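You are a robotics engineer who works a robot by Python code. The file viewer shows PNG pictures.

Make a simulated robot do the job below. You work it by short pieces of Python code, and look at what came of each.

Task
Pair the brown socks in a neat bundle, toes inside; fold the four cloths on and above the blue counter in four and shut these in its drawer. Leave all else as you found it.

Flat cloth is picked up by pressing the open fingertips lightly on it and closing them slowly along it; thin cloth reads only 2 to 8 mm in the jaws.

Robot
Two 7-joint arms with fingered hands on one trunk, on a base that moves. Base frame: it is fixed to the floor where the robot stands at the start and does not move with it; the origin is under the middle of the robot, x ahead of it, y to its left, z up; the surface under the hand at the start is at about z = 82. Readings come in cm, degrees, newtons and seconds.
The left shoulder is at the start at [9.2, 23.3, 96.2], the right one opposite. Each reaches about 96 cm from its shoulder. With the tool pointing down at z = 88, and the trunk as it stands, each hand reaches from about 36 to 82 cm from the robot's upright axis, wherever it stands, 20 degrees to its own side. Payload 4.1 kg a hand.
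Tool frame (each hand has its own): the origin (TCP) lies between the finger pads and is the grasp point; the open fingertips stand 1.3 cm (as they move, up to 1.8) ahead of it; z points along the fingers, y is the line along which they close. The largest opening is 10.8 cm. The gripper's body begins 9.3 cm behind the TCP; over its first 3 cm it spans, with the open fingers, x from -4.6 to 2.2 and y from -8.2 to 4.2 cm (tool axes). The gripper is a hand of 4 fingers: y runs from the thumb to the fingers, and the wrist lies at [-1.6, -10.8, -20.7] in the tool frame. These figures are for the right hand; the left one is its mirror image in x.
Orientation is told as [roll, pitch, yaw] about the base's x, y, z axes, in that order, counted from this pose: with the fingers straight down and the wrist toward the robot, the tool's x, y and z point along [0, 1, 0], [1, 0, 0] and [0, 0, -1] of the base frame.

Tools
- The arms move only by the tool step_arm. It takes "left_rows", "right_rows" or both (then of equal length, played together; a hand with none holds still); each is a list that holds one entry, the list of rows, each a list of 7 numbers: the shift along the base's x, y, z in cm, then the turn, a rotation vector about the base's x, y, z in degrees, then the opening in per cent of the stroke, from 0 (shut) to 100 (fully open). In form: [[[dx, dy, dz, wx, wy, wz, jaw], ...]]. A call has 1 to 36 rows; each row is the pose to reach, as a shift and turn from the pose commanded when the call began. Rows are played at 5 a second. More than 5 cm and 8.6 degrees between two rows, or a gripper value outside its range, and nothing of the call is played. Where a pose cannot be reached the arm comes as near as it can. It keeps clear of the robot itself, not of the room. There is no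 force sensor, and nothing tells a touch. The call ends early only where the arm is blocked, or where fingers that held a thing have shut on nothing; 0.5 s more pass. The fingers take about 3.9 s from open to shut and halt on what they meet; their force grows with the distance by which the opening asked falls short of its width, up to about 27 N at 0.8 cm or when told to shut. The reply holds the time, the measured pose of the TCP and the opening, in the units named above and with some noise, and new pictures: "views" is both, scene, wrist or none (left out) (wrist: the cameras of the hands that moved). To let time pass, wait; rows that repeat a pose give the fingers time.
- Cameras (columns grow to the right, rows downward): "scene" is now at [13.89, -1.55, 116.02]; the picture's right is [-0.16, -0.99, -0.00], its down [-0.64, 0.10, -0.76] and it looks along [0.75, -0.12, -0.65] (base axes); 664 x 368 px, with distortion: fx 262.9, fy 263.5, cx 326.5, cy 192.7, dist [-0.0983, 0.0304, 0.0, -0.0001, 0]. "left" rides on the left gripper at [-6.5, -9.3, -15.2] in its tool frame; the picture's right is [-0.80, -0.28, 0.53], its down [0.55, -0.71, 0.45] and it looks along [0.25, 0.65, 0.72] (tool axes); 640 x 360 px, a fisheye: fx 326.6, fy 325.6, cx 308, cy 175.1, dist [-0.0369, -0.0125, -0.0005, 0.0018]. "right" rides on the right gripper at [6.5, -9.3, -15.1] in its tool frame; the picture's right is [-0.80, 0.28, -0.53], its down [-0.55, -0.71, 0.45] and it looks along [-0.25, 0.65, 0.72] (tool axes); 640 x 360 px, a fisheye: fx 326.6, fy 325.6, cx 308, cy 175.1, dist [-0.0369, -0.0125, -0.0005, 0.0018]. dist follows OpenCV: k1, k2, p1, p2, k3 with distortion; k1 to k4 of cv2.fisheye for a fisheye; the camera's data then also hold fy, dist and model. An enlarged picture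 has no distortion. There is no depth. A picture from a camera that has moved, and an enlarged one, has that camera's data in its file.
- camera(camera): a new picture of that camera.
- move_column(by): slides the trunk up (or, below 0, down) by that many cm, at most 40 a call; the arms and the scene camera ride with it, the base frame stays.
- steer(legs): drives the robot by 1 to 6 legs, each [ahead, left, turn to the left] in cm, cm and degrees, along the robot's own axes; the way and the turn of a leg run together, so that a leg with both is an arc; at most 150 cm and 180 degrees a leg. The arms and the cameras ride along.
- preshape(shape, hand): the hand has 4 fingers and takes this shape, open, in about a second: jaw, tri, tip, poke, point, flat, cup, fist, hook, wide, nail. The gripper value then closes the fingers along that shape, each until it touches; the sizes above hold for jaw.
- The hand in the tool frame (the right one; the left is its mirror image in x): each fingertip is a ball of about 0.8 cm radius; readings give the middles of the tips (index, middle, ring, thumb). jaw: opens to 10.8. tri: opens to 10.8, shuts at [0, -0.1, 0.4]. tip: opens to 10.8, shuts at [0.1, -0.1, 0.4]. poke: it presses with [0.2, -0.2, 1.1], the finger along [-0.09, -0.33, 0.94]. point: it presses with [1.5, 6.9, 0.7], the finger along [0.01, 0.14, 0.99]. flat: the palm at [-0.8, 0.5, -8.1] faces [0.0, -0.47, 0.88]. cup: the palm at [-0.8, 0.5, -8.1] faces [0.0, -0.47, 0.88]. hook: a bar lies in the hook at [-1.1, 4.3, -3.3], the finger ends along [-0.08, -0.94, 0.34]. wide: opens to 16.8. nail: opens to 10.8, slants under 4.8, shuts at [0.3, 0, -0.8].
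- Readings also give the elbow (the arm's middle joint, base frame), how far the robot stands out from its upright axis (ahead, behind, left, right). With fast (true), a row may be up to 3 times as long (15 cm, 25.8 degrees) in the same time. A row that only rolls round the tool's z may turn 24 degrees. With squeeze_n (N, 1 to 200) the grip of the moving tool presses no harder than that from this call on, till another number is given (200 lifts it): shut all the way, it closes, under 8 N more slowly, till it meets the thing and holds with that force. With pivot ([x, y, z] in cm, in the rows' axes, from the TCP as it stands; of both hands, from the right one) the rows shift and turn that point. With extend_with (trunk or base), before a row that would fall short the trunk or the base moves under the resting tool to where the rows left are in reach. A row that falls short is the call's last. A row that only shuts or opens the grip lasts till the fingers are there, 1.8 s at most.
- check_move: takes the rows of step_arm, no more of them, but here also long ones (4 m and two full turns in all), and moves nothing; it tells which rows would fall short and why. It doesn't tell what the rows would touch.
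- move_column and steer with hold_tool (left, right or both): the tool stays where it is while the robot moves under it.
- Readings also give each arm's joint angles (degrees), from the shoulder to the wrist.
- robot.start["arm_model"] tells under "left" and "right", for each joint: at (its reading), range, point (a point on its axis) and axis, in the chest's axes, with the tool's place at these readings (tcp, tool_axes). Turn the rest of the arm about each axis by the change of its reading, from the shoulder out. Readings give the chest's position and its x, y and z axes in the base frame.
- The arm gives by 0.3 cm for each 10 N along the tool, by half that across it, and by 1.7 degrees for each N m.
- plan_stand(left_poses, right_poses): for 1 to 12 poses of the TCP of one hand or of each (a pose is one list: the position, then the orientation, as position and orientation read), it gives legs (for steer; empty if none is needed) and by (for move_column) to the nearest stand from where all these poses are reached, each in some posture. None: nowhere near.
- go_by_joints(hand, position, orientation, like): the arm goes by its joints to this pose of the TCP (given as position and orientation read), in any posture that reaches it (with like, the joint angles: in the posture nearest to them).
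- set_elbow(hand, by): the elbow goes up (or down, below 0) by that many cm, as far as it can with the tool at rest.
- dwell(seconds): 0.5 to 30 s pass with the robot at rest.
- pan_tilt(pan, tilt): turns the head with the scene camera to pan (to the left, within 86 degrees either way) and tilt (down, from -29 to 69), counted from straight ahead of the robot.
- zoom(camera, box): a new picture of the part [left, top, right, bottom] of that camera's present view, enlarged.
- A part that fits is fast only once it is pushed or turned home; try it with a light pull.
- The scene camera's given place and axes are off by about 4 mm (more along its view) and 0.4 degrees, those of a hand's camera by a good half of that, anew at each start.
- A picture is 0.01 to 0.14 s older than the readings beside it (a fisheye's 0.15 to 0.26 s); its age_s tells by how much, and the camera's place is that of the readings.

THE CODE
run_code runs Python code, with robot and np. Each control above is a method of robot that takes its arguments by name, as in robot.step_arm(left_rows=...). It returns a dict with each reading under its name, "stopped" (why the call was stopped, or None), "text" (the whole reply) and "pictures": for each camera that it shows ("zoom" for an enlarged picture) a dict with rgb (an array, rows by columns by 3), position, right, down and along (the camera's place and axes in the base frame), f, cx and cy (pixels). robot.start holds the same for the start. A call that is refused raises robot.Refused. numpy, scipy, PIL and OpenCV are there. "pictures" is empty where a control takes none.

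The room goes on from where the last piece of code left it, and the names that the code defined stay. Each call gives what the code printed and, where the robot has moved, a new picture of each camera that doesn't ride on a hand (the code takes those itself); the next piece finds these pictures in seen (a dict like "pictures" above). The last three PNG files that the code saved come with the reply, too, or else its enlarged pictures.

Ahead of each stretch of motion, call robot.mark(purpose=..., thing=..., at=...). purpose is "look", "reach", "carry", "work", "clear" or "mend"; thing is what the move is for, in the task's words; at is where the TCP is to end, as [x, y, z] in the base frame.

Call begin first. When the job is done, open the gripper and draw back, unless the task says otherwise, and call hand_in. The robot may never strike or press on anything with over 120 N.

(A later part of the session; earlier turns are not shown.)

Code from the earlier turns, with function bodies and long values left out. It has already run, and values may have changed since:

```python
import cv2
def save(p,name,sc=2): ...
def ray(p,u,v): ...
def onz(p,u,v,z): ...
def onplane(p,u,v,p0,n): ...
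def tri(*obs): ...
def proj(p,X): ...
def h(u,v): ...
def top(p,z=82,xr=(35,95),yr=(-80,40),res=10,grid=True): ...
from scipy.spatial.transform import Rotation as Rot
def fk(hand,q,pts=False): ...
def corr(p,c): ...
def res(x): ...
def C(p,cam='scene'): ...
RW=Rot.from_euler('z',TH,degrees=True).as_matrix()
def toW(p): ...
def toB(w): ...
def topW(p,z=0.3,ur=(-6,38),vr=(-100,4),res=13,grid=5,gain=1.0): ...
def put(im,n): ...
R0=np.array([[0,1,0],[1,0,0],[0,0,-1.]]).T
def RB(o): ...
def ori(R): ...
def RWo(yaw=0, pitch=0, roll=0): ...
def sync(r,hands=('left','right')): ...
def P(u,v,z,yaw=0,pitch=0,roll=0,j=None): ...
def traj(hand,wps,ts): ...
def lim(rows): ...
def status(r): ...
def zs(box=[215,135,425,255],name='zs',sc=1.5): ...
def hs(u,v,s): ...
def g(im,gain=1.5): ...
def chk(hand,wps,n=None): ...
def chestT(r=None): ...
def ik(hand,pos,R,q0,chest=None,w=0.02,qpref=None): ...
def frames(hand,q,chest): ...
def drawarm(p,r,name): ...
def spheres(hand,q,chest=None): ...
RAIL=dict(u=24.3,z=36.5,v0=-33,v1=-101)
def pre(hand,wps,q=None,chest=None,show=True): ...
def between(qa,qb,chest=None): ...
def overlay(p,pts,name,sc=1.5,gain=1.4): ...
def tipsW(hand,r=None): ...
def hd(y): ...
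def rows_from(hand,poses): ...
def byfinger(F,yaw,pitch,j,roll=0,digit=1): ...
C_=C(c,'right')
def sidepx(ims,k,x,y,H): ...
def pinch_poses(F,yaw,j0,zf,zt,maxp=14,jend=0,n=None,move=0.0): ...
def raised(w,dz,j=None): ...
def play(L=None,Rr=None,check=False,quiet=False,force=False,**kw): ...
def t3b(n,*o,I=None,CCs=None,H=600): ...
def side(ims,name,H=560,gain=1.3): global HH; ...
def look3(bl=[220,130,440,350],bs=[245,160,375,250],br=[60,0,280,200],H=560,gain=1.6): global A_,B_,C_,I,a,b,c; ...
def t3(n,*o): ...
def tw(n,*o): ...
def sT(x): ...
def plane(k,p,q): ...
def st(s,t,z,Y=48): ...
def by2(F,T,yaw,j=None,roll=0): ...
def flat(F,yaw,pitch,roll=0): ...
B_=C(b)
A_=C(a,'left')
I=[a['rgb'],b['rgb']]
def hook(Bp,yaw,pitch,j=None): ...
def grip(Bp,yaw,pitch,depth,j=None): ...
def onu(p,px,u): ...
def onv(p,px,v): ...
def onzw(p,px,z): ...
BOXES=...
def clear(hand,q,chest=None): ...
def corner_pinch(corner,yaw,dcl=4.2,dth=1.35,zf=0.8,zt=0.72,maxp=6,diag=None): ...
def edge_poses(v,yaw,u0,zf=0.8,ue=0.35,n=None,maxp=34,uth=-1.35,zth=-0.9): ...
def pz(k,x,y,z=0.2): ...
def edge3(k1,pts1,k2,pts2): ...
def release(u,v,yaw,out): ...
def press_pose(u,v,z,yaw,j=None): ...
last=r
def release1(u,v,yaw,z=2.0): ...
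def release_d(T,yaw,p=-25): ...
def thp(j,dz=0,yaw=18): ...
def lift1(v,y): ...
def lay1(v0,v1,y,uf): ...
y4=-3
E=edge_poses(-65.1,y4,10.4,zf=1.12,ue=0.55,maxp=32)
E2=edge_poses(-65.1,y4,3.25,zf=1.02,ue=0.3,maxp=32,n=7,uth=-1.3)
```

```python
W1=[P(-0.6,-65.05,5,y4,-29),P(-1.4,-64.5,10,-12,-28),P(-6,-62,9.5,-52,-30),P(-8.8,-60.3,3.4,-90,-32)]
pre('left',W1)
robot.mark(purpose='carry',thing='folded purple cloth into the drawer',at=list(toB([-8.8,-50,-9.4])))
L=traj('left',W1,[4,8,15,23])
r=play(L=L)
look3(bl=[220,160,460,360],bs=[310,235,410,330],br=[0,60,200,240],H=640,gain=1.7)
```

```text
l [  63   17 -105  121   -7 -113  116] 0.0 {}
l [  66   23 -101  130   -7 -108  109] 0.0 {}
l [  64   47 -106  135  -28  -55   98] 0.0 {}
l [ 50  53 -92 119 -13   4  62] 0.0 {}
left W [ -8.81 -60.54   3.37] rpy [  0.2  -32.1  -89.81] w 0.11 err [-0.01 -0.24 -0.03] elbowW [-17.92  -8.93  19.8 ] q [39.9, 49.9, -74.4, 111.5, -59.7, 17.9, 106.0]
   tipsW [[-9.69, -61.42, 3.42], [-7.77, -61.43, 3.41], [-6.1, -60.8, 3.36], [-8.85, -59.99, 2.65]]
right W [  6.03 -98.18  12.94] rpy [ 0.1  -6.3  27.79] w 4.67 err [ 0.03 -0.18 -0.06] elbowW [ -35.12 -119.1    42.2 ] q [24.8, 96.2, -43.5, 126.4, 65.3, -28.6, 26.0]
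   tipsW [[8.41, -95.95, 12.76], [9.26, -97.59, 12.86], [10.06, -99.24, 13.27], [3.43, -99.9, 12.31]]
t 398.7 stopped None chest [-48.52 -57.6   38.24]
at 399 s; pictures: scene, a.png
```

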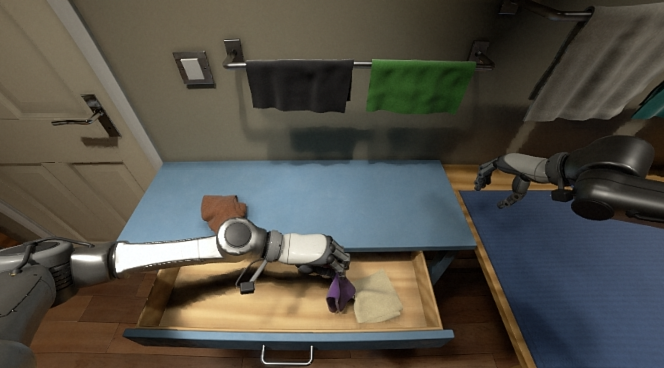

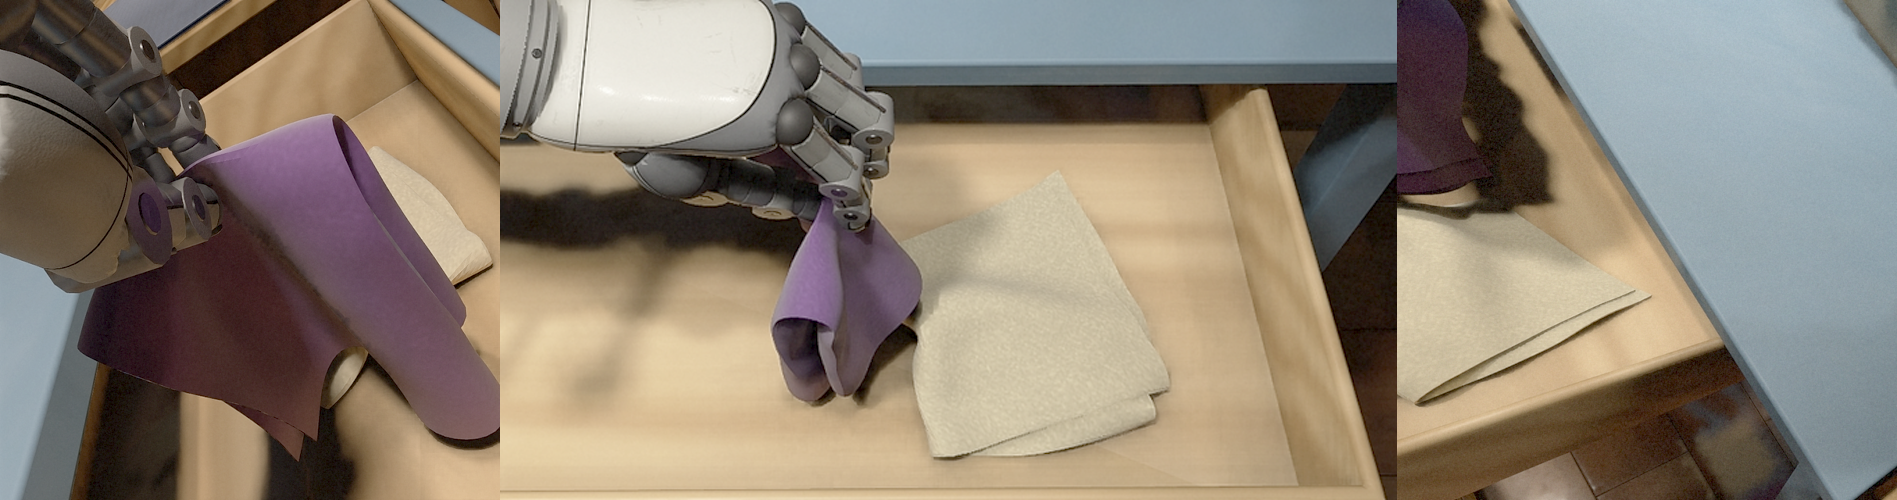

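```python
W2=[P(-8.8,-58.6,0.6,-90,-32),P(-8.8,-52.8,-4.0,-90,-31)]
pre('left',W2)
r=play(L=traj('left',W2,[4,11]))
look3(bl=[220,160,480,360],bs=[290,235,390,330],br=[0,40,160,200],H=640,gain=1.7)
```

```text
l [ 36  50 -74 109 -52  20  95] 0.0 {'top': (4.2, 'wrist'), 'socks': (3.7, 'wrist')}
l [ 30  55 -74 105 -40  25  77] 0.0 {'top': (4.0, 'wrist'), 'dfront': (5.3, 'cam'), 'socks': (4.6, 'wrist')}
left W [ -8.87 -52.91  -4.06] rpy [ -0.   -30.7  -89.81] w 0.11 err [-0.07 -0.11 -0.06] elbowW [-25.82  -6.25  16.2 ] q [24.8, 52.3, -65.4, 104.1, -52.2, 29.3, 86.2]
   tipsW [[-9.74, -53.79, -4.03], [-7.82, -53.8, -4.04], [-6.16, -53.17, -4.09], [-8.91, -52.34, -4.77]]
right W [  6.04 -98.16  12.95] rpy [ 0.1  -6.3  27.79] w 4.67 err [ 0.04 -0.16 -0.05] elbowW [ -35.12 -119.1    42.1 ] q [24.9, 96.1, -43.5, 126.3, 65.3, -28.7, 25.9]
   tipsW [[8.41, -95.93, 12.77], [9.26, -97.57, 12.87], [10.16, -99.14, 13.29], [3.43, -99.88, 12.32]]
t 401.6 stopped None chest [-48.56 -57.57  38.24]
at 402 s; pictures: scene, a.png
```

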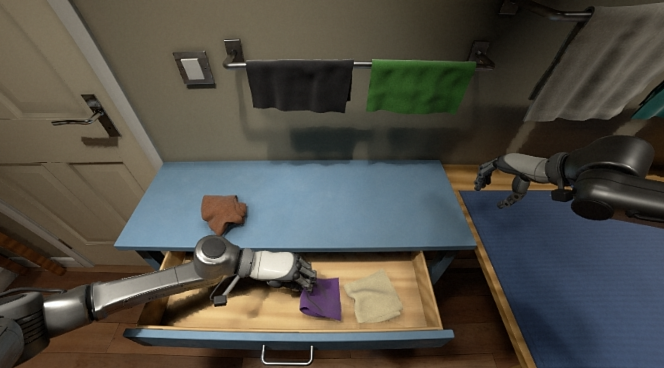

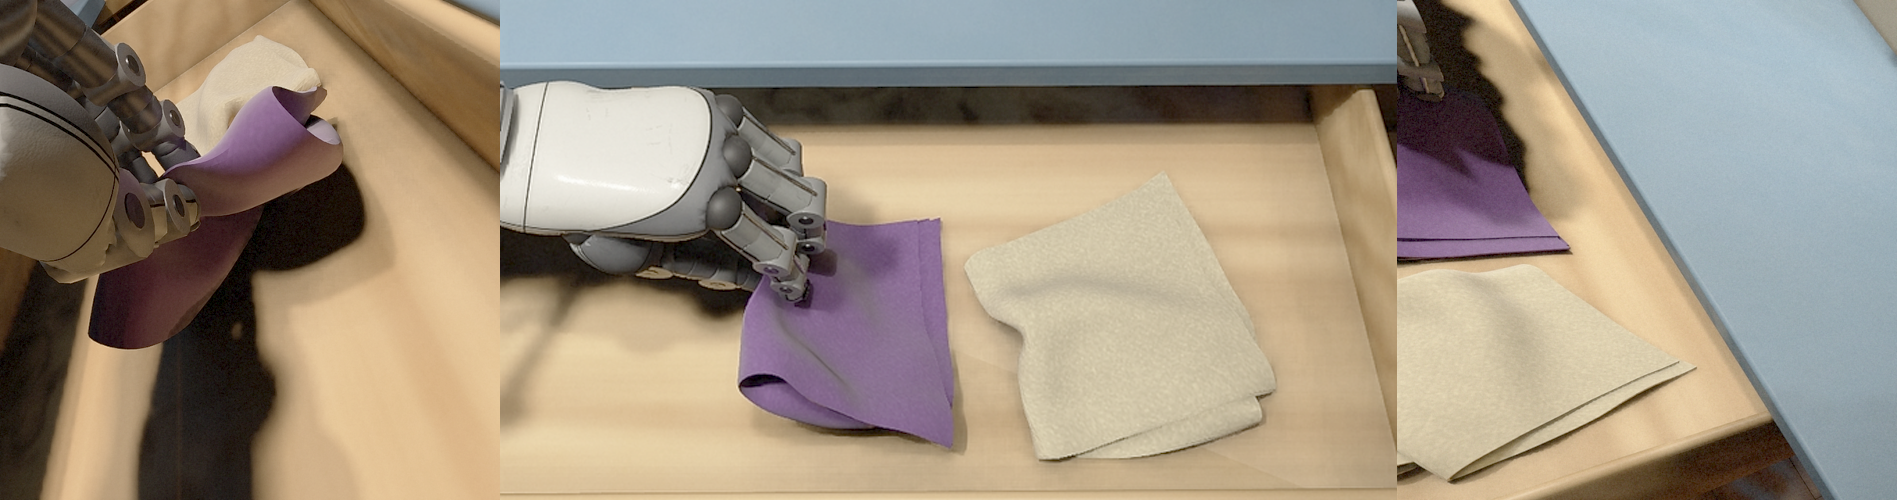

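```python
W3=[P(-8.8,-49.4,-9.15,-90,-24)]
pre('left',W3)
r=play(L=traj('left',W3,[7]))
look3(bl=[220,160,480,360],bs=[285,250,375,335],br=[0,40,160,200],H=640,gain=1.7)
```

```text
l [ 24  53 -66  99 -57  32  87] 0.0 {'top': (2.6, 'wrist'), 'dfront': (2.7, 'cam'), 'dL': (5.9, 'forearm'), 'dfloor': (2.6, 'thumb'), 'socks': (4.2, 'wrist')}
left W [ -8.82 -49.54  -9.14] rpy [  0.2  -23.9  -89.81] w 0.11 err [-0.02 -0.14  0.01] elbowW [-25.84  -5.74  16.8 ] q [25.3, 53.5, -68.6, 99.6, -54.7, 29.6, 85.4]
   tipsW [[-9.7, -50.42, -9.21], [-7.78, -50.43, -9.22], [-6.11, -49.79, -9.19], [-8.87, -48.89, -9.78]]
right W [  6.03 -98.15  12.95] rpy [ 0.1  -6.3  27.79] w 4.67 err [ 0.03 -0.15 -0.05] elbowW [ -35.12 -119.1    42.1 ] q [24.9, 96.1, -43.5, 126.3, 65.3, -28.7, 25.9]
   tipsW [[8.4, -95.92, 12.77], [9.26, -97.56, 12.87], [10.15, -99.12, 13.29], [3.42, -99.87, 12.32]]
t 403.6 stopped None chest [-48.56 -57.57  38.24]
at 404 s; pictures: scene, a.png
```

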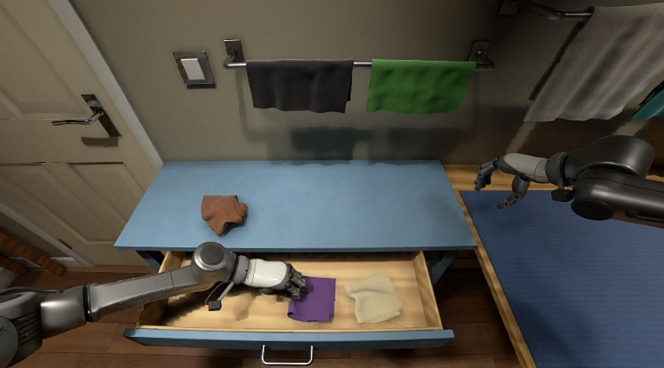

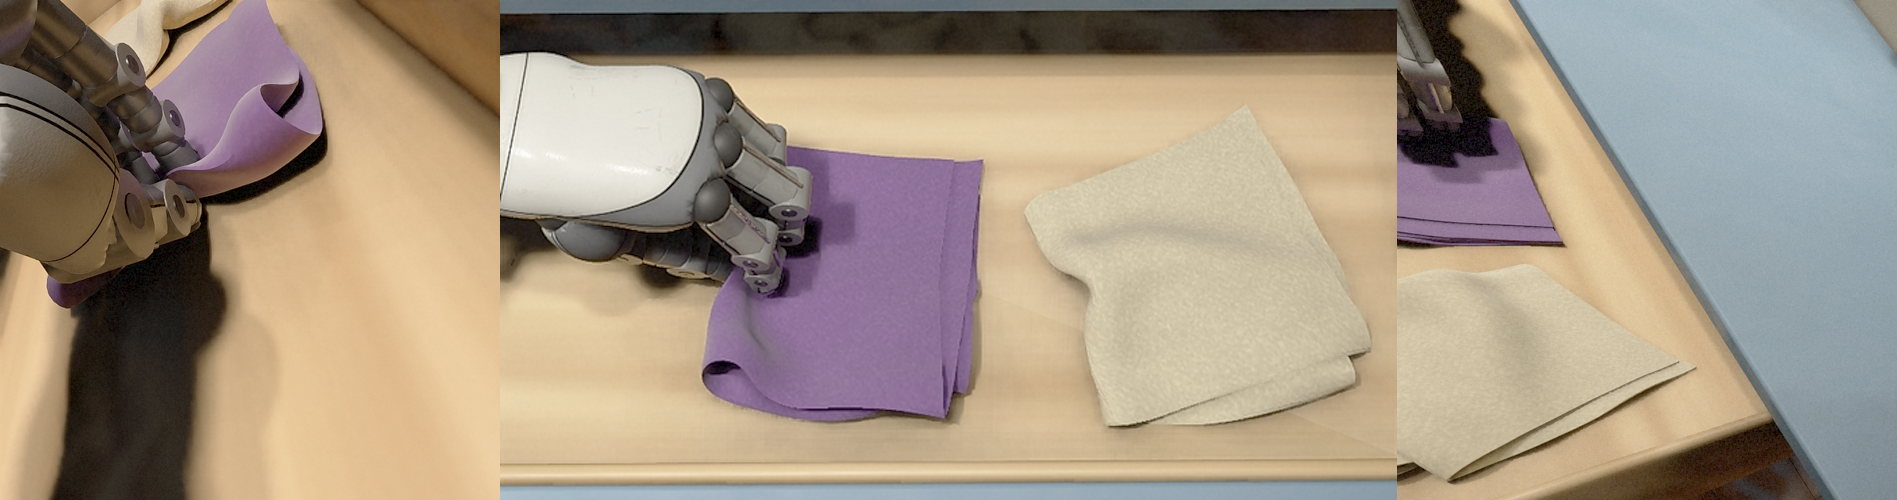

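```python
Wr=release_d([-8.8,-48.75,-9.55],-90,-24)+[P(-8,-48,7,-70,-12,j=58)]
pre('left',Wr)
robot.mark(purpose='clear',thing='folded purple cloth',at=list(Wr[-1][0]))
r=play(L=traj('left',Wr,[4,9,13,19]))
look3(bl=[260,130,520,360],bs=[280,255,410,335],br=[0,60,160,240],H=640,gain=1.5)
```

```text
l [ 26  54 -68 100 -56  30  87] 0.0 {'top': (2.5, 'wrist'), 'dfront': (3.1, 'cam'), 'dfloor': (3.0, 'thumb'), 'socks': (4.2, 'wrist')}
l [ 28  56 -68 101 -65  31  97] 0.0 {'top': (1.8, 'wrist'), 'dfront': (4.3, 'cam'), 'dfloor': (3.8, 'thumb'), 'socks': (3.4, 'wrist')}
l [ 32  59 -66 107 -76  34 113] 0.0 {'top': (4.2, 'wrist'), 'socks': (2.1, 'wrist')}
l [  37   65  -53  127 -107   40  172] 0.0 {}
left W [ -8.04 -48.09   7.03] rpy [ -0.2  -11.9  -69.81] w 6.16 err [-0.04 -0.09  0.03] elbowW [-22.47  -2.09  26.4 ] q [36.5, 65.0, -51.9, 127.7, -107.4, 40.2, 172.7]
   tipsW [[-7.54, -52.03, 7.32], [-5.75, -51.32, 7.38], [-4.06, -50.69, 7.74], [-8.94, -44.43, 5.94]]
right W [  6.02 -98.13  12.98] rpy [ 0.1  -6.3  27.79] w 4.67 err [ 0.02 -0.13 -0.02] elbowW [ -35.12 -119.1    42.1 ] q [25.0, 96.2, -43.5, 126.4, 65.6, -28.7, 25.9]
   tipsW [[8.39, -95.91, 12.8], [9.25, -97.55, 12.9], [9.98, -99.19, 13.27], [3.41, -99.86, 12.35]]
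t 407.9 stopped None chest [-48.56 -57.54  38.14]
at 408 s; pictures: scene, a.png
```

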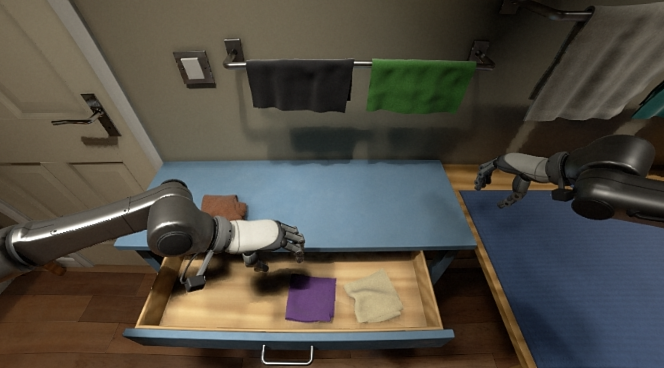

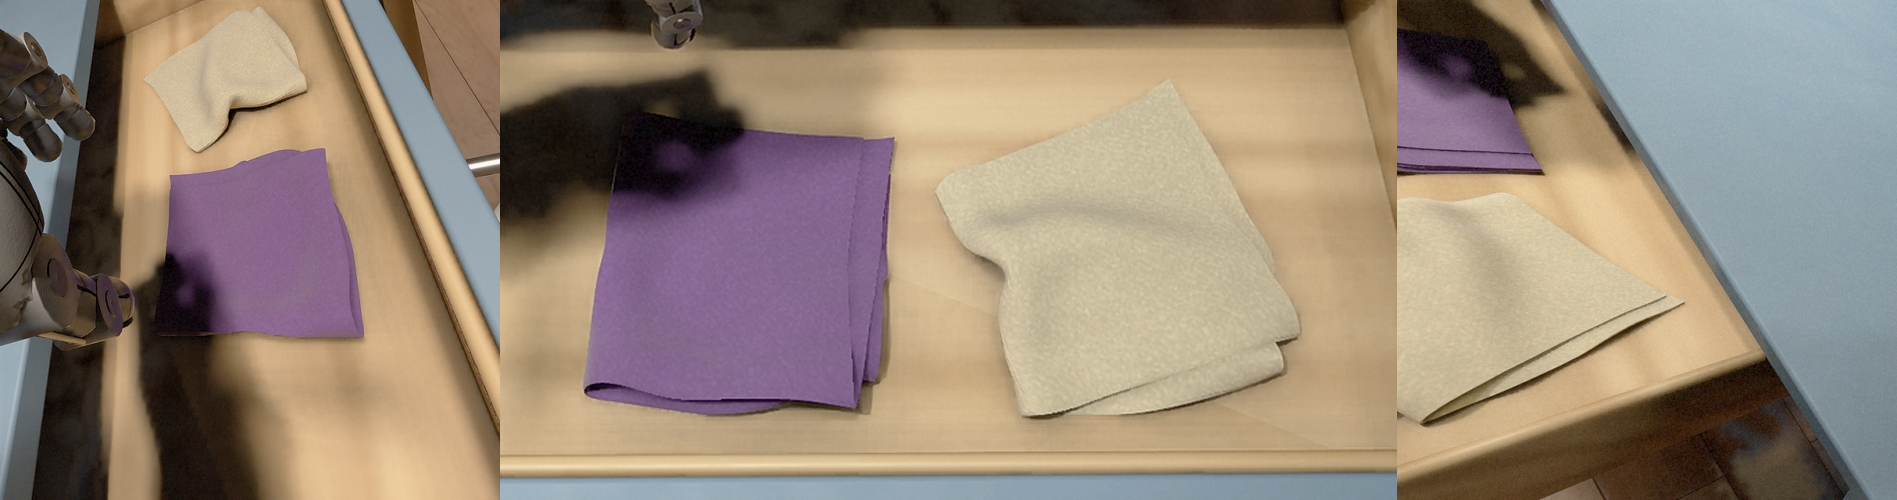

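```python
t3('cream pleat',(0,232,100),(1,1000,264))
look3(bl=[330,125,430,210],bs=[335,262,410,330],br=[0,140,110,260],H=640,gain=1.3)
z=robot.zoom(camera='scene',box=[210,25,510,135])['pictures']['zoom'];put(g(cv2.resize(z['rgb'],None,fx=1800/z['rgb'].shape[1],fy=1800/z['rgb'].shape[1]),1.5),'z')
```

```text
cream pleat [-10.11 -64.82  -8.46] [0.09, 0.09]
at 408 s; pictures: a.png, z.png
```

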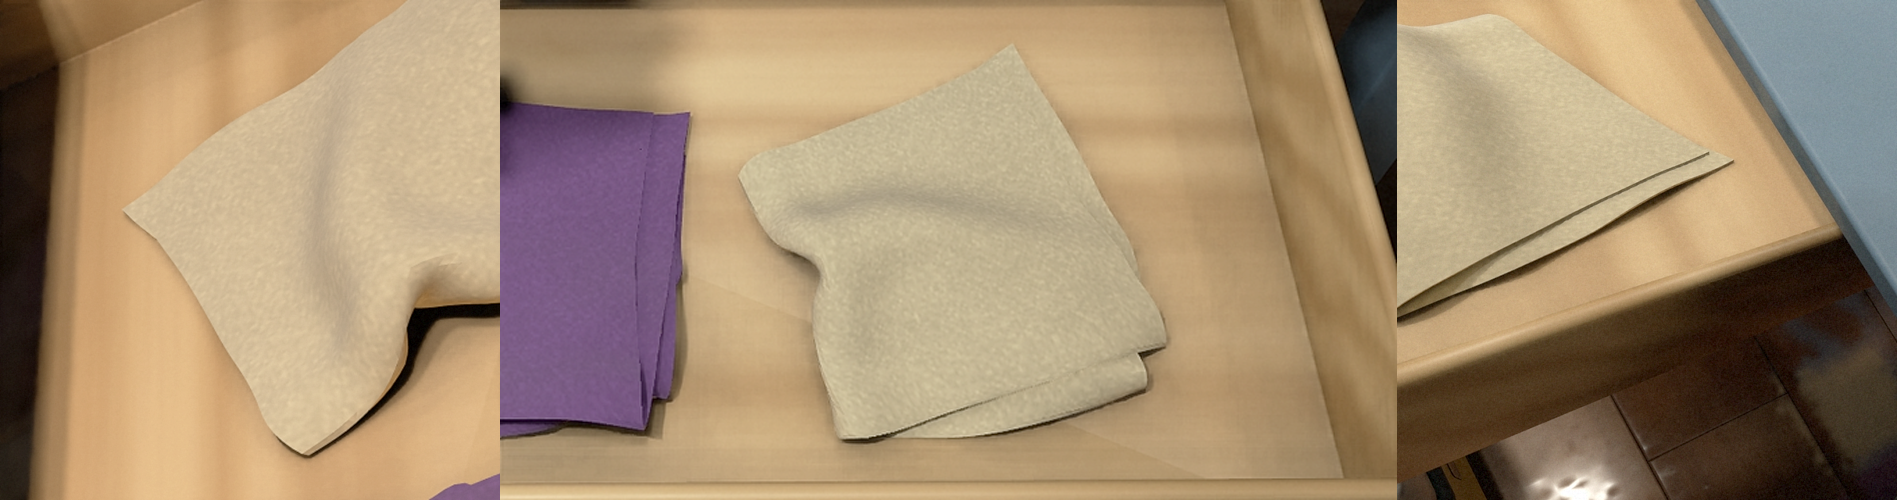

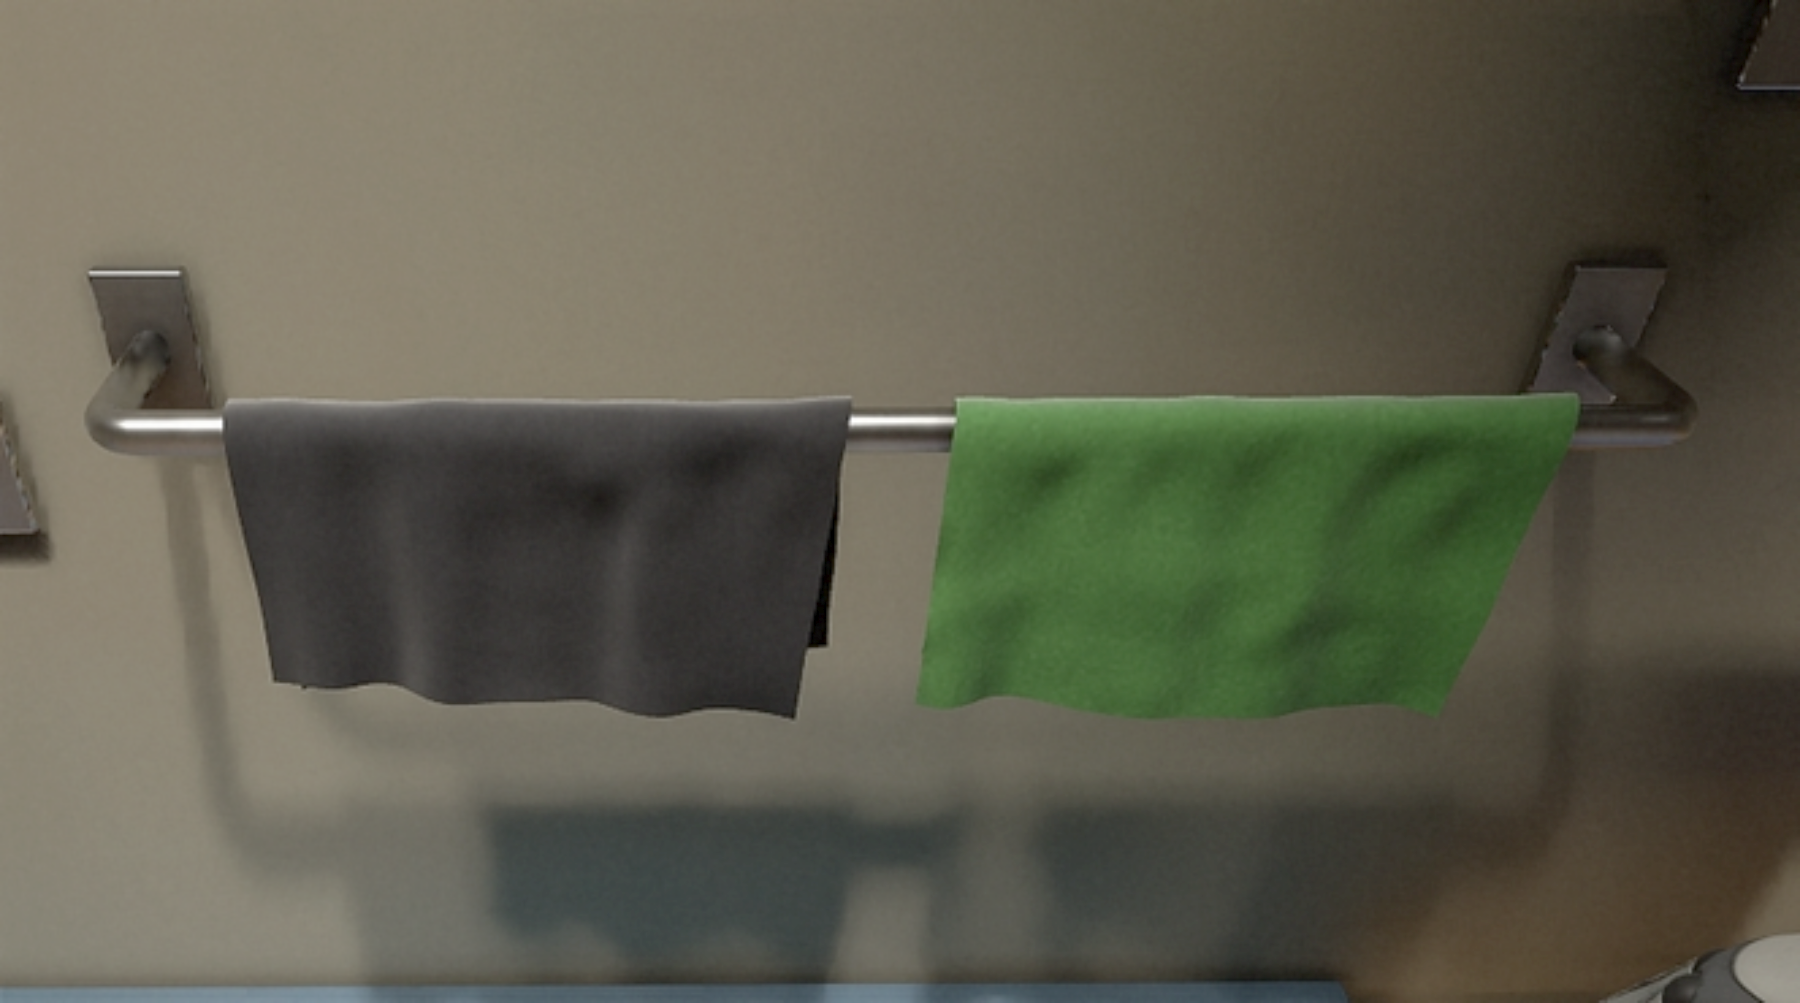

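```python
l=robot.camera(camera='left')['pictures']['left'];r_=robot.camera(camera='right')['pictures']['right']
put(g(np.hstack([cv2.resize(l['rgb'],None,fx=1.5,fy=1.5),cv2.resize(r_['rgb'],None,fx=1.5,fy=1.5)]),1.6),'h')
print(toW(l['position']),toW(r_['position']),toW(z['position']))
for h in ('left','right'): print(toW(np.array(frames(h,last[h+'_joint angles'],chestT())[0])))
```

```text
[-18.31 -38.79  19.91] [ -6.5  -97.5   26.86] [-35.45 -57.59  59.06]
[[-41.84 -40.85  38.16]
 [-40.53 -33.62  38.57]
 [-35.9  -23.67  35.15]
 [-22.46  -1.98  26.38]
 [-15.4  -10.32  24.97]
 [-11.86 -33.42  25.2 ]
 [-10.43 -37.32  21.59]]
[[ -41.94  -73.98   38.19]
 [ -41.05  -81.28   38.4 ]
 [ -40.16  -92.64   39.84]
 [ -35.12 -119.05   42.18]
 [ -25.61 -115.03   38.28]
 [  -5.03 -105.51   32.6 ]
 [  -1.69 -103.75   28.6 ]]
at 408 s; pictures: h.png
```

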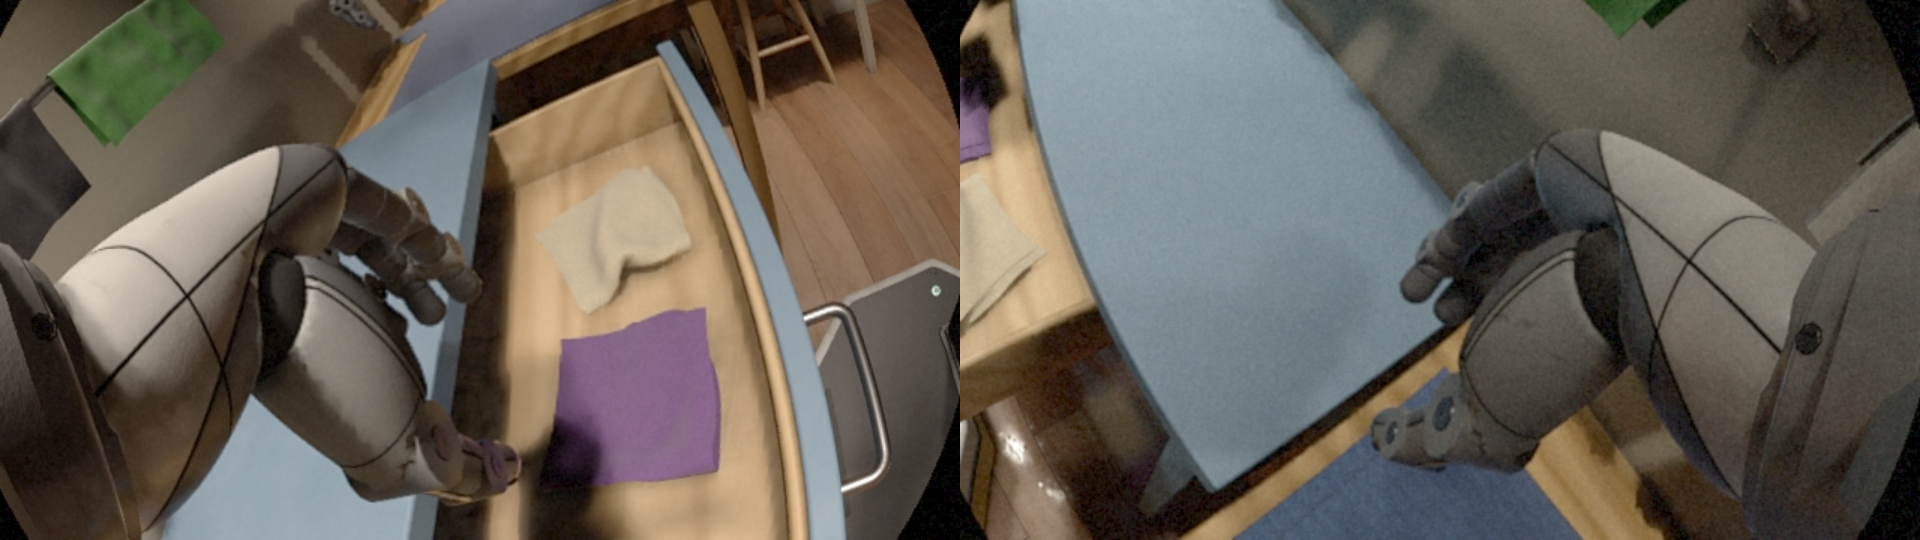

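```python
look3(bl=[0,0,160,140],bs=[340,45,485,125],br=[400,0,490,50],H=640,gain=1.8)
```

```text
at 408 s; pictures: a.png
```

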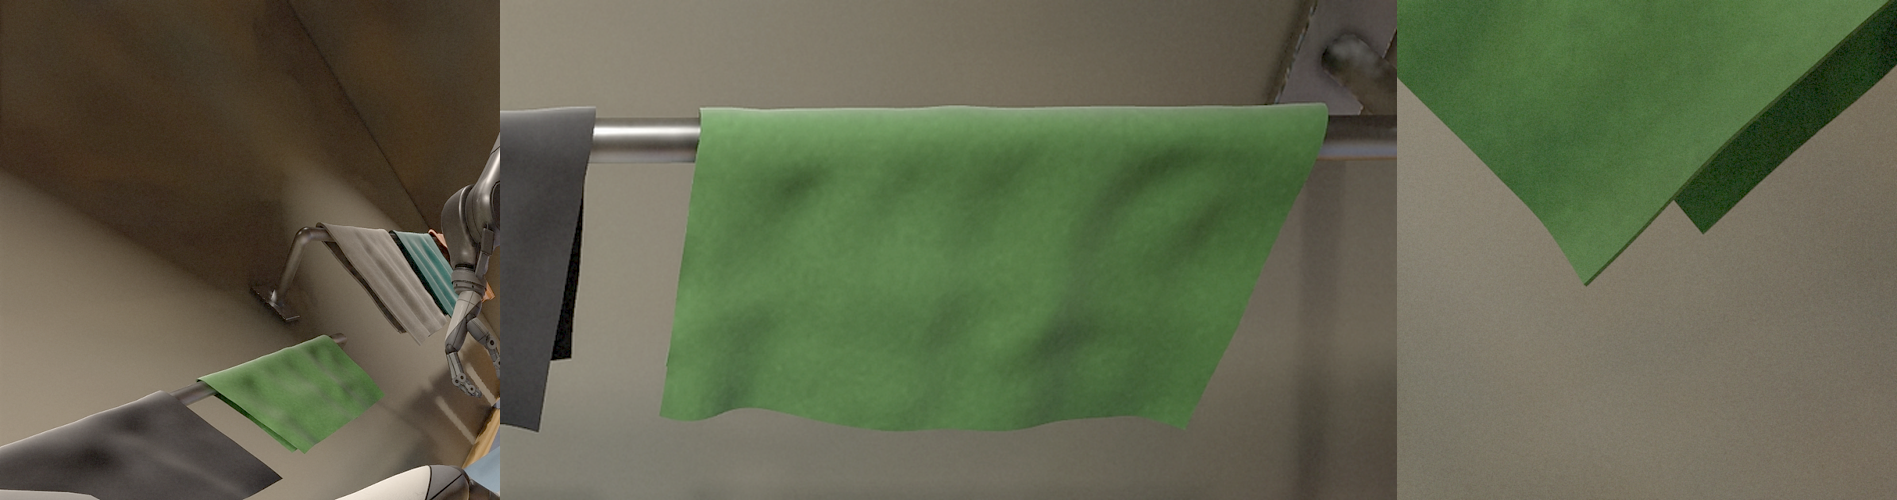

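```python
t3('green BR front',(0,383,397),(1,1186,429),(2,1587,285))
t3('green BL front',(0,304,454),(1,660,415))
t3('green BL back',(0,297,450),(1,666,366))
t3('green TL',(0,198,378),(1,701,108))
t3('green TR',(0,327,335),(1,1322,104))
t3('black BR front',(0,282,478),(1,538,431))
t3('black TR',(0,162,391),(1,595,107))
o,d=ray(C_,*sidepx(I,2,1703,233,HH));o=toW(o);d=d@RW
for u in (24.5,25,25.5,26): print(o+d*(u-o[0])/d[0])
look3(bl=[20,35,95,110],bs=[335,45,395,125],br=[400,0,490,50],H=700,gain=1.8)
```

```text
green BR front [ 24.16 -90.94  24.23] [0.36, 0.41, 0.08]
green BL front [ 24.22 -67.88  24.81] [0.08, 0.08]
green BL back [ 25.72 -68.42  26.05] [0.26, 0.26]
green TL [ 24.69 -68.3   37.21] [0.12, 0.12]
green TR [ 24.75 -92.21  37.  ] [0.38, 0.38]
black BR front [ 23.99 -62.54  24.19] [0.07, 0.07]
black TR [ 24.84 -64.26  37.23] [0.1, 0.1]
[ 24.5  -91.77  26.32]
[ 25.   -91.68  26.31]
[ 25.5  -91.59  26.3 ]
[ 26.   -91.5   26.29]
at 408 s; pictures: a.png
```

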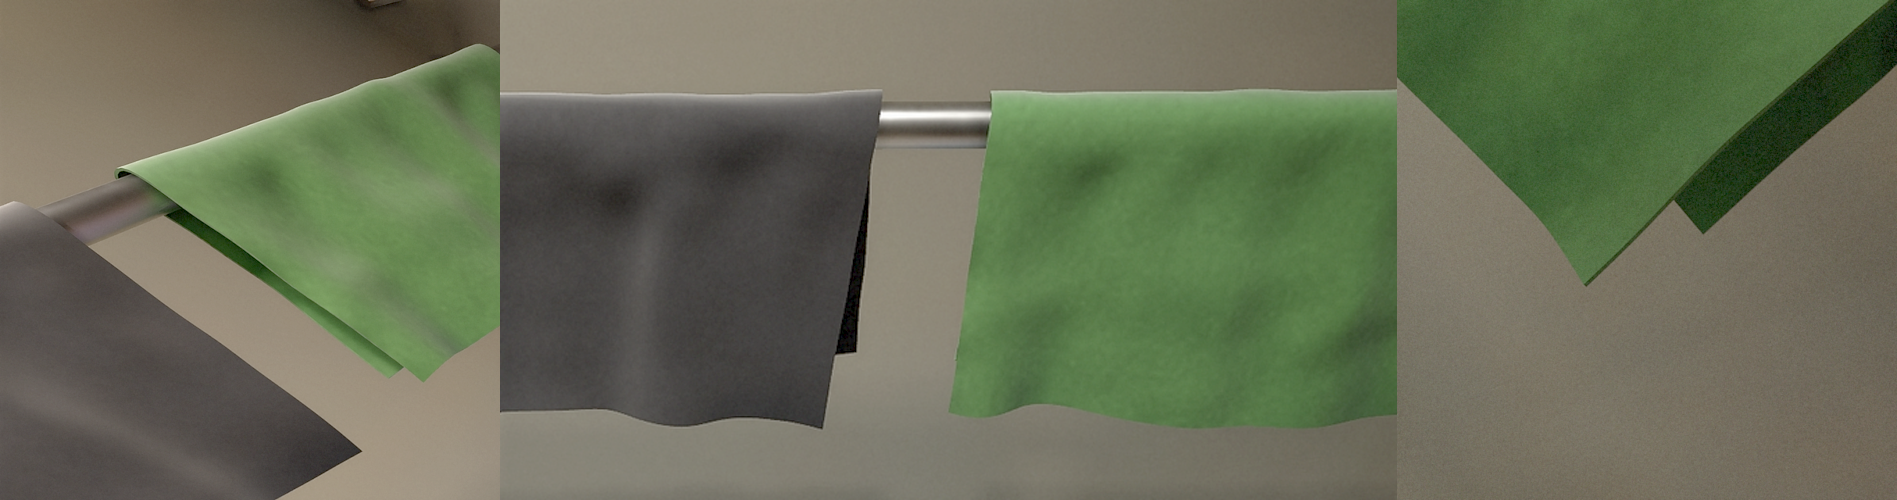

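```python
def uzline(k,x,y):
    o,d=ray((A_,B_,C_)[k],*sidepx(I,k,x,y,HH));o=toW(o);d=d@RW
    return o[[0,2]],d[[0,2]]/np.linalg.norm(d[[0,2]])
def isect(l1,l2):
    t=np.linalg.solve(np.c_[l1[1],-l2[1]],l2[0]-l1[0]);return l1[0]+l1[1]*t[0]
def mid(a_,b_): d=a_[1]+b_[1];return a_[0],d/np.linalg.norm(d)
a1,a2=uzline(0,80,192),uzline(0,130,228);b1,b2=uzline(1,935,102),uzline(1,935,149)
c_=isect(mid(a1,a2),mid(b1,b2));print('axis',c_)
for l_ in (a1,a2,b1,b2): print(round(float(np.cross(np.r_[l_[1],0],np.r_[c_-l_[0],0])[2]),2))
print('cloth top silhouettes',[round(float(np.cross(np.r_[l_[1],0],np.r_[c_-l_[0],0])[2]),2) for l_ in (uzline(1,1000,91),uzline(0,125,165))])
t3('green BL front',(0,423,381),(1,949,412));t3('green BL back',(0,392,378),(1,955,358));t3('black BR front',(0,362,451),(1,822,428))
o,d=ray(B_,*sidepx(I,1,856,352,HH));o=toW(o);d=d@RW
for u in (25,25.7,26.4): print(o+d*(u-o[0])/d[0])
zz=C(z)
def onu(p,x,y,u,sc=1):
    o,d=ray(p,(x+.5)/sc-.5,(y+.5)/sc-.5);o=toW(o);d=d@RW;return o+d*(u-o[0])/d[0]
sc=1800/z['rgb'].shape[1]
print('black TL',onu(zz,225,405,24.6,sc),'BL',onu(zz,274,681,24,sc),'back BL',onu(zz,302,688,25.6,sc),'BR',onu(zz,795,717,24,sc),'brackets',onu(zz,100,430,24.8,sc),onu(zz,1680,425,24.8,sc))
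```

```text
axis [24.84 36.05]
-0.78
0.78
-0.78
0.78
cloth top silhouettes [-1.13, -1.09]
green BL front [ 24.12 -67.88  24.82] [0.05, 0.05]
green BL back [ 26.29 -68.31  26.02] [0.04, 0.04]
black BR front [ 24.05 -62.57  24.13] [0.03, 0.03]
[ 25.   -63.92  27.03]
[ 25.7  -63.99  26.66]
[ 26.4  -64.06  26.29]
black TL [ 24.6  -40.22  37.25] BL [ 24.   -39.86  26.14] back BL [ 25.6  -40.56  24.91] BR [ 24.   -62.6   24.26] brackets [ 24.8  -35.1   36.28] [ 24.8  -96.52  36.15]
at 408 s; pictures: none, as the robot has not moved
```

```python
RAIL.update(u=24.85,z=36.05,v0=-35,v1=-97)
RC=np.array([24.85,0,36.05])
def railpose(v,yaw,p,back,j):
    """tips' middle stands `back` cm behind the rail's axis along the tool; tool pitched by p about the rail, yawed about its own z"""
    R=RWo(0,p,0)@Rot.from_euler('z',-yaw,degrees=True).as_matrix()
    c=toB(RC+[0,v,0]);return [c-R[:,2]*(0.35+back),R,j]
qn_l=[75,15,-95,100,20,-85,110];qn_r=last['right_joint angles']
for p,yl,yr in ((-35,0,0),(-35,-10,10),(-45,0,0)):
    WL=[railpose(-71.6,yl,p,8,45),railpose(-71.6,yl,p,0,45),railpose(-71.6,yl,p,6,0),P(12,-71.6,46,yl,-45),P(9,-71.6,36,yl,-40),P(18,-71.6,13,yl,-30),P(8,-71.6,1.7,yl,-24)]
    WR=[railpose(-89,yr,p,8,45),railpose(-89,yr,p,0,45),railpose(-89,yr,p,6,0),P(12,-89,46,yr,-45),P(9,-89,36,yr,-40),P(18,-89,13,yr,-30),P(8,-89,1.7,yr,-24)]
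    print(p,yl);QL=pre('left',WL,qn_l);QR=pre('right',WR,qn_r);print([between(a_,b_) for a_,b_ in zip(QL,QR)])
```

```text
-35 0
l [100  22 -73  98  29 -96  94] 0.0 {'hang': (5.4, 'tcp')}
l [ 95  20 -78  91  23 -88  95] 0.0 {'rail': (-1.7, 'tcp'), 'hang': (-1.0, 'tcp')}
l [ 98  21 -75  97  27 -94  94] 0.0 {'rail': (4.3, 'tcp'), 'hang': (3.4, 'tcp')}
l [ 101   21  -73  112   21 -110   97] 0.0 {}
l [  95   18  -80  117   20 -115  106] 0.0 {}
l [ 80  15 -95  95  12 -90 112] 0.0 {'hang': (5.8, 'knuckle')}
l [  72   10 -103  100    9  -97  121] 0.0 {'top': (2.6, 'thumb')}
r [ 57  76 -37 124  35 -68  66] 0.0 {'hang': (5.4, 'tcp')}
r [ 54  70 -42 117  26 -61  67] 0.0 {'rail': (-1.7, 'tcp'), 'hang': (-1.0, 'tcp')}
r [ 56  75 -38 123  33 -66  66] 0.0 {'rail': (4.3, 'tcp'), 'hang': (3.4, 'tcp')}
r [ 49  90 -33 139  25 -64  81] 0.0 {}
r [ 43  96 -46 144  10 -59  94] 0.2 {}
r [ 36  71 -60 118  -5 -52  91] 0.0 {'hang': (5.8, 'knuckle')}
r [ 25  72 -67 121 -20 -54 101] 0.0 {'top': (2.6, 'thumb')}
[(-0.2, 'cam', 'cam'), (-0.2, 'cam', 'cam'), (-0.2, 'cam', 'cam'), (-0.2, 'cam', 'cam'), (0.0, 'cam', 'cam'), (-0.2, 'cam', 'cam'), (-0.2, 'cam', 'cam')]
-35 -10
l [ 99  25 -73 100  29 -89  85] 0.0 {'hang': (5.4, 'tcp')}
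l [ 94  23 -78  93  23 -82  87] 0.0 {'rail': (-1.7, 'tcp'), 'hang': (-1.0, 'tcp')}
l [ 98  24 -75  99  28 -87  86] 0.0 {'rail': (4.3, 'tcp'), 'hang': (3.4, 'tcp')}
l [  99   26  -72  116   19 -100   95] 0.0 {}
l [  93   23  -80  122   16 -104  102] 0.0 {}
l [ 78  19 -94  98   6 -80 107] 0.0 {'hang': (5.3, 'knuckle')}
l [  69   15 -102  103    2  -88  114] 0.0 {'top': (2.6, 'thumb')}
r [ 56  78 -36 123  40 -60  55] 0.0 {'hang': (5.4, 'tcp')}
r [ 53  72 -41 116  31 -54  56] 0.0 {'rail': (-1.7, 'tcp'), 'hang': (-1.0, 'tcp')}
r [ 55  77 -37 122  38 -59  55] 0.0 {'rail': (4.3, 'tcp'), 'hang': (3.4, 'tcp')}
r [ 46  99 -35 135  24 -42  84] 0.0 {}
r [ 35 102 -42 140   6 -40  97] 0.0 {}
r [ 33  73 -56 116  -4 -37  86] 0.0 {'hang': (5.3, 'knuckle')}
r [ 21  74 -62 118 -22 -39  98] 0.0 {'top': (2.6, 'thumb')}
[(3.2, 'cam', 'cam'), (3.2, 'cam', 'cam'), (3.2, 'cam', 'cam'), (6.0, 'cam', 'cam'), (5.8, 'cam', 'cam'), (5.4, 'cam', 'cam'), (5.1, 'cam', 'cam')]
-45 0
l [ 96  21 -76 102  15 -99  96] 0.0 {'hang': (5.4, 'tcp')}
l [ 91  19 -81  92  10 -90  98] 0.0 {'rail': (-1.7, 'tcp'), 'hang': (-1.0, 'tcp')}
l [ 95  20 -77 100  13 -97  96] 0.0 {'rail': (4.3, 'tcp'), 'hang': (3.4, 'tcp')}
l [ 100   20  -72  111   20 -111   96] 0.0 {}
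l [  94   18  -79  117   19 -115  105] 0.0 {}
l [ 79  15 -94  95  11 -90 111] 0.0 {'hang': (5.8, 'knuckle')}
l [  71   10 -102  100    8  -97  120] 0.0 {'top': (2.6, 'thumb')}
r [ 49  78 -38 128  17 -62  76] 0.0 {'hang': (5.4, 'tcp')}
r [ 48  70 -43 118   9 -55  76] 0.0 {'rail': (-1.7, 'tcp'), 'hang': (-1.0, 'tcp')}
r [ 49  76 -39 126  15 -60  76] 0.0 {'rail': (4.3, 'tcp'), 'hang': (3.4, 'tcp')}
r [ 48  89 -31 139  25 -65  80] 0.0 {}
r [ 42  96 -46 144  10 -60  94] 0.2 {}
r [ 36  71 -60 118  -5 -52  91] 0.0 {'hang': (5.8, 'knuckle')}
r [ 25  72 -67 121 -20 -54 101] 0.0 {'top': (2.6, 'thumb')}
[(-0.2, 'cam', 'cam'), (-0.2, 'cam', 'cam'), (-0.2, 'cam', 'cam'), (-0.2, 'cam', 'cam'), (0.0, 'cam', 'cam'), (-0.2, 'cam', 'cam'), (-0.2, 'cam', 'cam')]
at 408 s; pictures: none, as the robot has not moved
```

```python
def railpose(v,yaw,p,back,j,roll=0,off=(0,0)):
    R=RWo(0,p,0)@Rot.from_euler('z',-yaw,degrees=True).as_matrix()@Rot.from_euler('y',roll,degrees=True).as_matrix()
    R0_=RWo(0,p,0)
    c=toB(RC+[off[0],v,off[1]]);return [c-R0_[:,2]*(0.35+back),R,j]
gl,gr=-70.9,-89.3
for rl in (-4,4):
    a_=railpose(gl,-8,-35,0,45,rl);b_=railpose(gr,8,-42,0,45,-rl)
    print(rl,between(pre('left',[a_],qn_l,show=False)[0],pre('right',[b_],qn_r,show=False)[0]))
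def jpath(hand,qa,qb,n=11):
    ch=chestT()
    for f in np.linspace(0,1,n):
        q=np.array(qa)*(1-f)+np.array(qb)*f;t,R=fk(hand,q);t=toW(ch[1]@t+ch[0])
        print(round(f,1),t.round(1),clear(hand,q),between(q,last['right_joint angles']) if hand=='left' else between(last['left_joint angles'],q))
tg=P(12,-69,43,-10,-35,j=45);qt=pre('left',[tg],qn_l)[0]
jpath('left',last['left_joint angles'],qt)
```

```text
-4 (5.9, 'cam', 'cam')
4 (1.9, 'cam', 'cam')
l [ 96  29 -69 119  29 -99  93] 0.0 {}
0.0 [ -8.3 -48.    7.2] {} (45.3, 'knuckle', 'cam')
0.1 [ -7.6 -55.5  16. ] {} (38.7, 'knuckle', 'cam')
0.2 [ -6.3 -60.7  25.6] {} (33.3, 'tcp', 'cam')
0.3 [ -4.1 -64.   34.8] {} (31.0, 'tcp', 'cam')
0.4 [ -0.9 -65.9  42.4] {} (32.2, 'tcp', 'cam')
0.5 [  3.1 -67.1  47.8] {} (34.3, 'tcp', 'wrist')
0.6 [  7.2 -68.3  50.5] {} (35.8, 'cam', 'upper')
0.7 [ 10.7 -69.5  50.6] {} (35.1, 'cam', 'upper')
0.8 [ 12.9 -70.3  48.8] {} (33.9, 'cam', 'upper')
0.9 [ 13.3 -70.3  45.9] {} (30.8, 'cam', 'wrist')
1.0 [ 12. -69.  43.] {} (27.6, 'cam', 'wrist')
at 408 s; pictures: none, as the robot has not moved
```

```python
la=C(robot.zoom(camera='left',box=[0,0,160,140])['pictures']['zoom'],'left');sa=C(robot.camera(camera='scene')['pictures']['scene'])
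k=la['rgb'].shape[0]/500
def tl(n,lx,ly,sx,sy):
    x,e=tri((la,(lx+.5)*k-.5,(ly+.5)*k-.5),(sa,(sx+.5)/2.5-.5,(sy+.5)/2.5-.5));print(n,toW(x),e)
tl('corner',305,235,1388,40);tl('top left',320,226,1482,20);tl('bottom left',415,345,1311,300)
```

```text
corner [  18.82 -100.5    47.85] [0.16, 0.16]
top left [  18.54 -106.27   49.1 ] [0.13, 0.13]
bottom left [  17.81 -104.96   27.18] [0.54, 0.54]
at 408 s; pictures: 672_zoom.png
```

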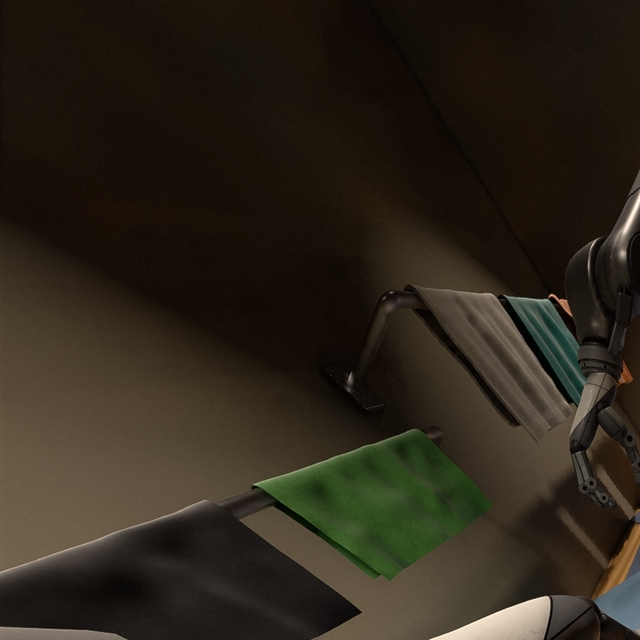

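```python
BOXES['rail2']=([17.5,-200,46.5],[34,-99.3,49.5]);BOXES['towels']=([17,-200,26],[20.5,-104,50]);BOXES['brk']=([24,-98,35],[34,-95.8,37]);BOXES['brkL']=([24,-36,35],[34,-34,37])
gl,gr=-70.9,-89.2
def GL(back,j): return railpose(gl,-8,-35,back,j,-4)
def GR(back,j): return railpose(gr,8,-42,back,j,3)
WL=[GL(7,45),GL(0,40),GL(7,0)];WR=[P(4,-94,28,18,-25),P(10,-90.5,41,10,-40),GR(7,45),GR(0,40),GR(7,0)]
QL=pre('left',WL,qt);QR=pre('right',WR);print([between(a_,b_) for a_,b_ in zip(QL,QR[2:])])
print(chk('right',WR))
```

```text
l [ 96  26 -71 102  27 -87  87] 0.0 {'rail': (5.3, 'tcp'), 'hang': (4.4, 'tcp')}
l [ 91  24 -75  95  21 -80  88] 0.0 {'rail': (-1.7, 'tcp'), 'hang': (-1.0, 'tcp')}
l [ 96  26 -71 102  27 -87  87] 0.0 {'rail': (5.3, 'tcp'), 'hang': (4.4, 'tcp')}
r [ 29 116 -51 133  -5 -13 108] 0.0 {}
r [ 43 106 -42 137  18 -36  92] 0.0 {}
r [ 54  84 -45 125  25 -48  72] 0.0 {'rail': (5.3, 'tcp'), 'hang': (4.4, 'tcp'), 'rail2': (5.4, 'knuckle')}
r [ 52  77 -49 116  17 -44  72] 0.0 {'rail': (-1.7, 'tcp'), 'hang': (-1.0, 'tcp'), 'rail2': (5.6, 'palm'), 'brk': (3.0, 'tcp')}
r [ 54  84 -45 125  25 -48  72] 0.0 {'rail': (5.3, 'tcp'), 'hang': (4.4, 'tcp'), 'rail2': (5.4, 'knuckle')}
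[(5.7, 'cam', 'cam'), (5.5, 'cam', 'cam'), (5.7, 'cam', 'cam')]
['every row is in reach']
at 408 s; pictures: scene
```

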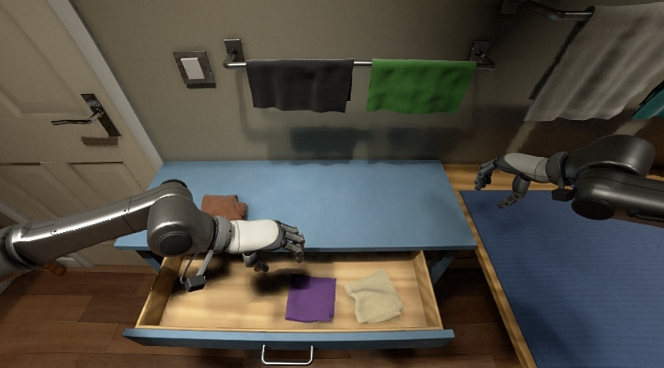

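```python
def eul(R): return Rot.from_matrix(R@R0.T).as_euler('xyz',degrees=True)
print(np.abs(RB(eul(tg[1]))-tg[1]).max())
robot.mark(purpose='reach',thing='green cloth on the rail',at=list(GL(0,40)[0]))
r=robot.go_by_joints(hand='left',position=list(map(float,tg[0])),orientation=list(map(float,eul(tg[1]))),like=list(map(float,qt)))
last=r;sync(r,['left']);status(r)
WR=[P(7,-93,26,8,-20),P(12,-90,40,7,-36,j=45),GR(6,45)]
pre('right',WR)
L=traj('left',[P(13,-69.2,43,-10,-35,j=52),GL(6,45)],[11,20]);Rr=traj('right',WR,[7,14,20])
play(L=L,Rr=Rr,check=True)
```

```text
3.3306690738754696e-16
left W [ 11.99 -69.02  43.03] rpy [  0.   -35.   -10.11] w 6.19 err [0. 0. 0.] elbowW [ -2.65 -30.09  50.1 ] q [100.5, 32.1, -73.4, 120.5, 32.0, -96.6, 97.7]
   tipsW [[15.23, -70.5, 44.83], [15.62, -68.67, 44.83], [15.66, -66.79, 45.19], [9.09, -68.08, 40.56]]
right W [  6.04 -98.19  12.95] rpy [ 0.1  -6.3  27.79] w 4.67 err [ 0.04 -0.19 -0.05] elbowW [ -35.12 -119.1    42.2 ] q [25.1, 96.4, -43.7, 126.6, 65.1, -28.6, 26.3]
   tipsW [[8.42, -95.96, 12.77], [9.27, -97.6, 12.87], [10.17, -99.14, 13.25], [3.43, -99.91, 12.32]]
t 411.7 stopped None chest [-48.47 -57.72  38.17]
r [ 28 101 -38 139  31 -43  77] 0.0 {}
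r [ 42  94 -32 137  32 -51  76] 0.0 {}
r [ 49  79 -37 124  26 -51  66] 0.0 {'rail': (4.4, 'tcp'), 'hang': (3.4, 'tcp'), 'rail2': (5.4, 'knuckle'), 'brk': (5.5, 'tcp')}
[(1.28, 0.27), (2.71, 4.53)] ['every row is in reach']
at 412 s; pictures: scene
```

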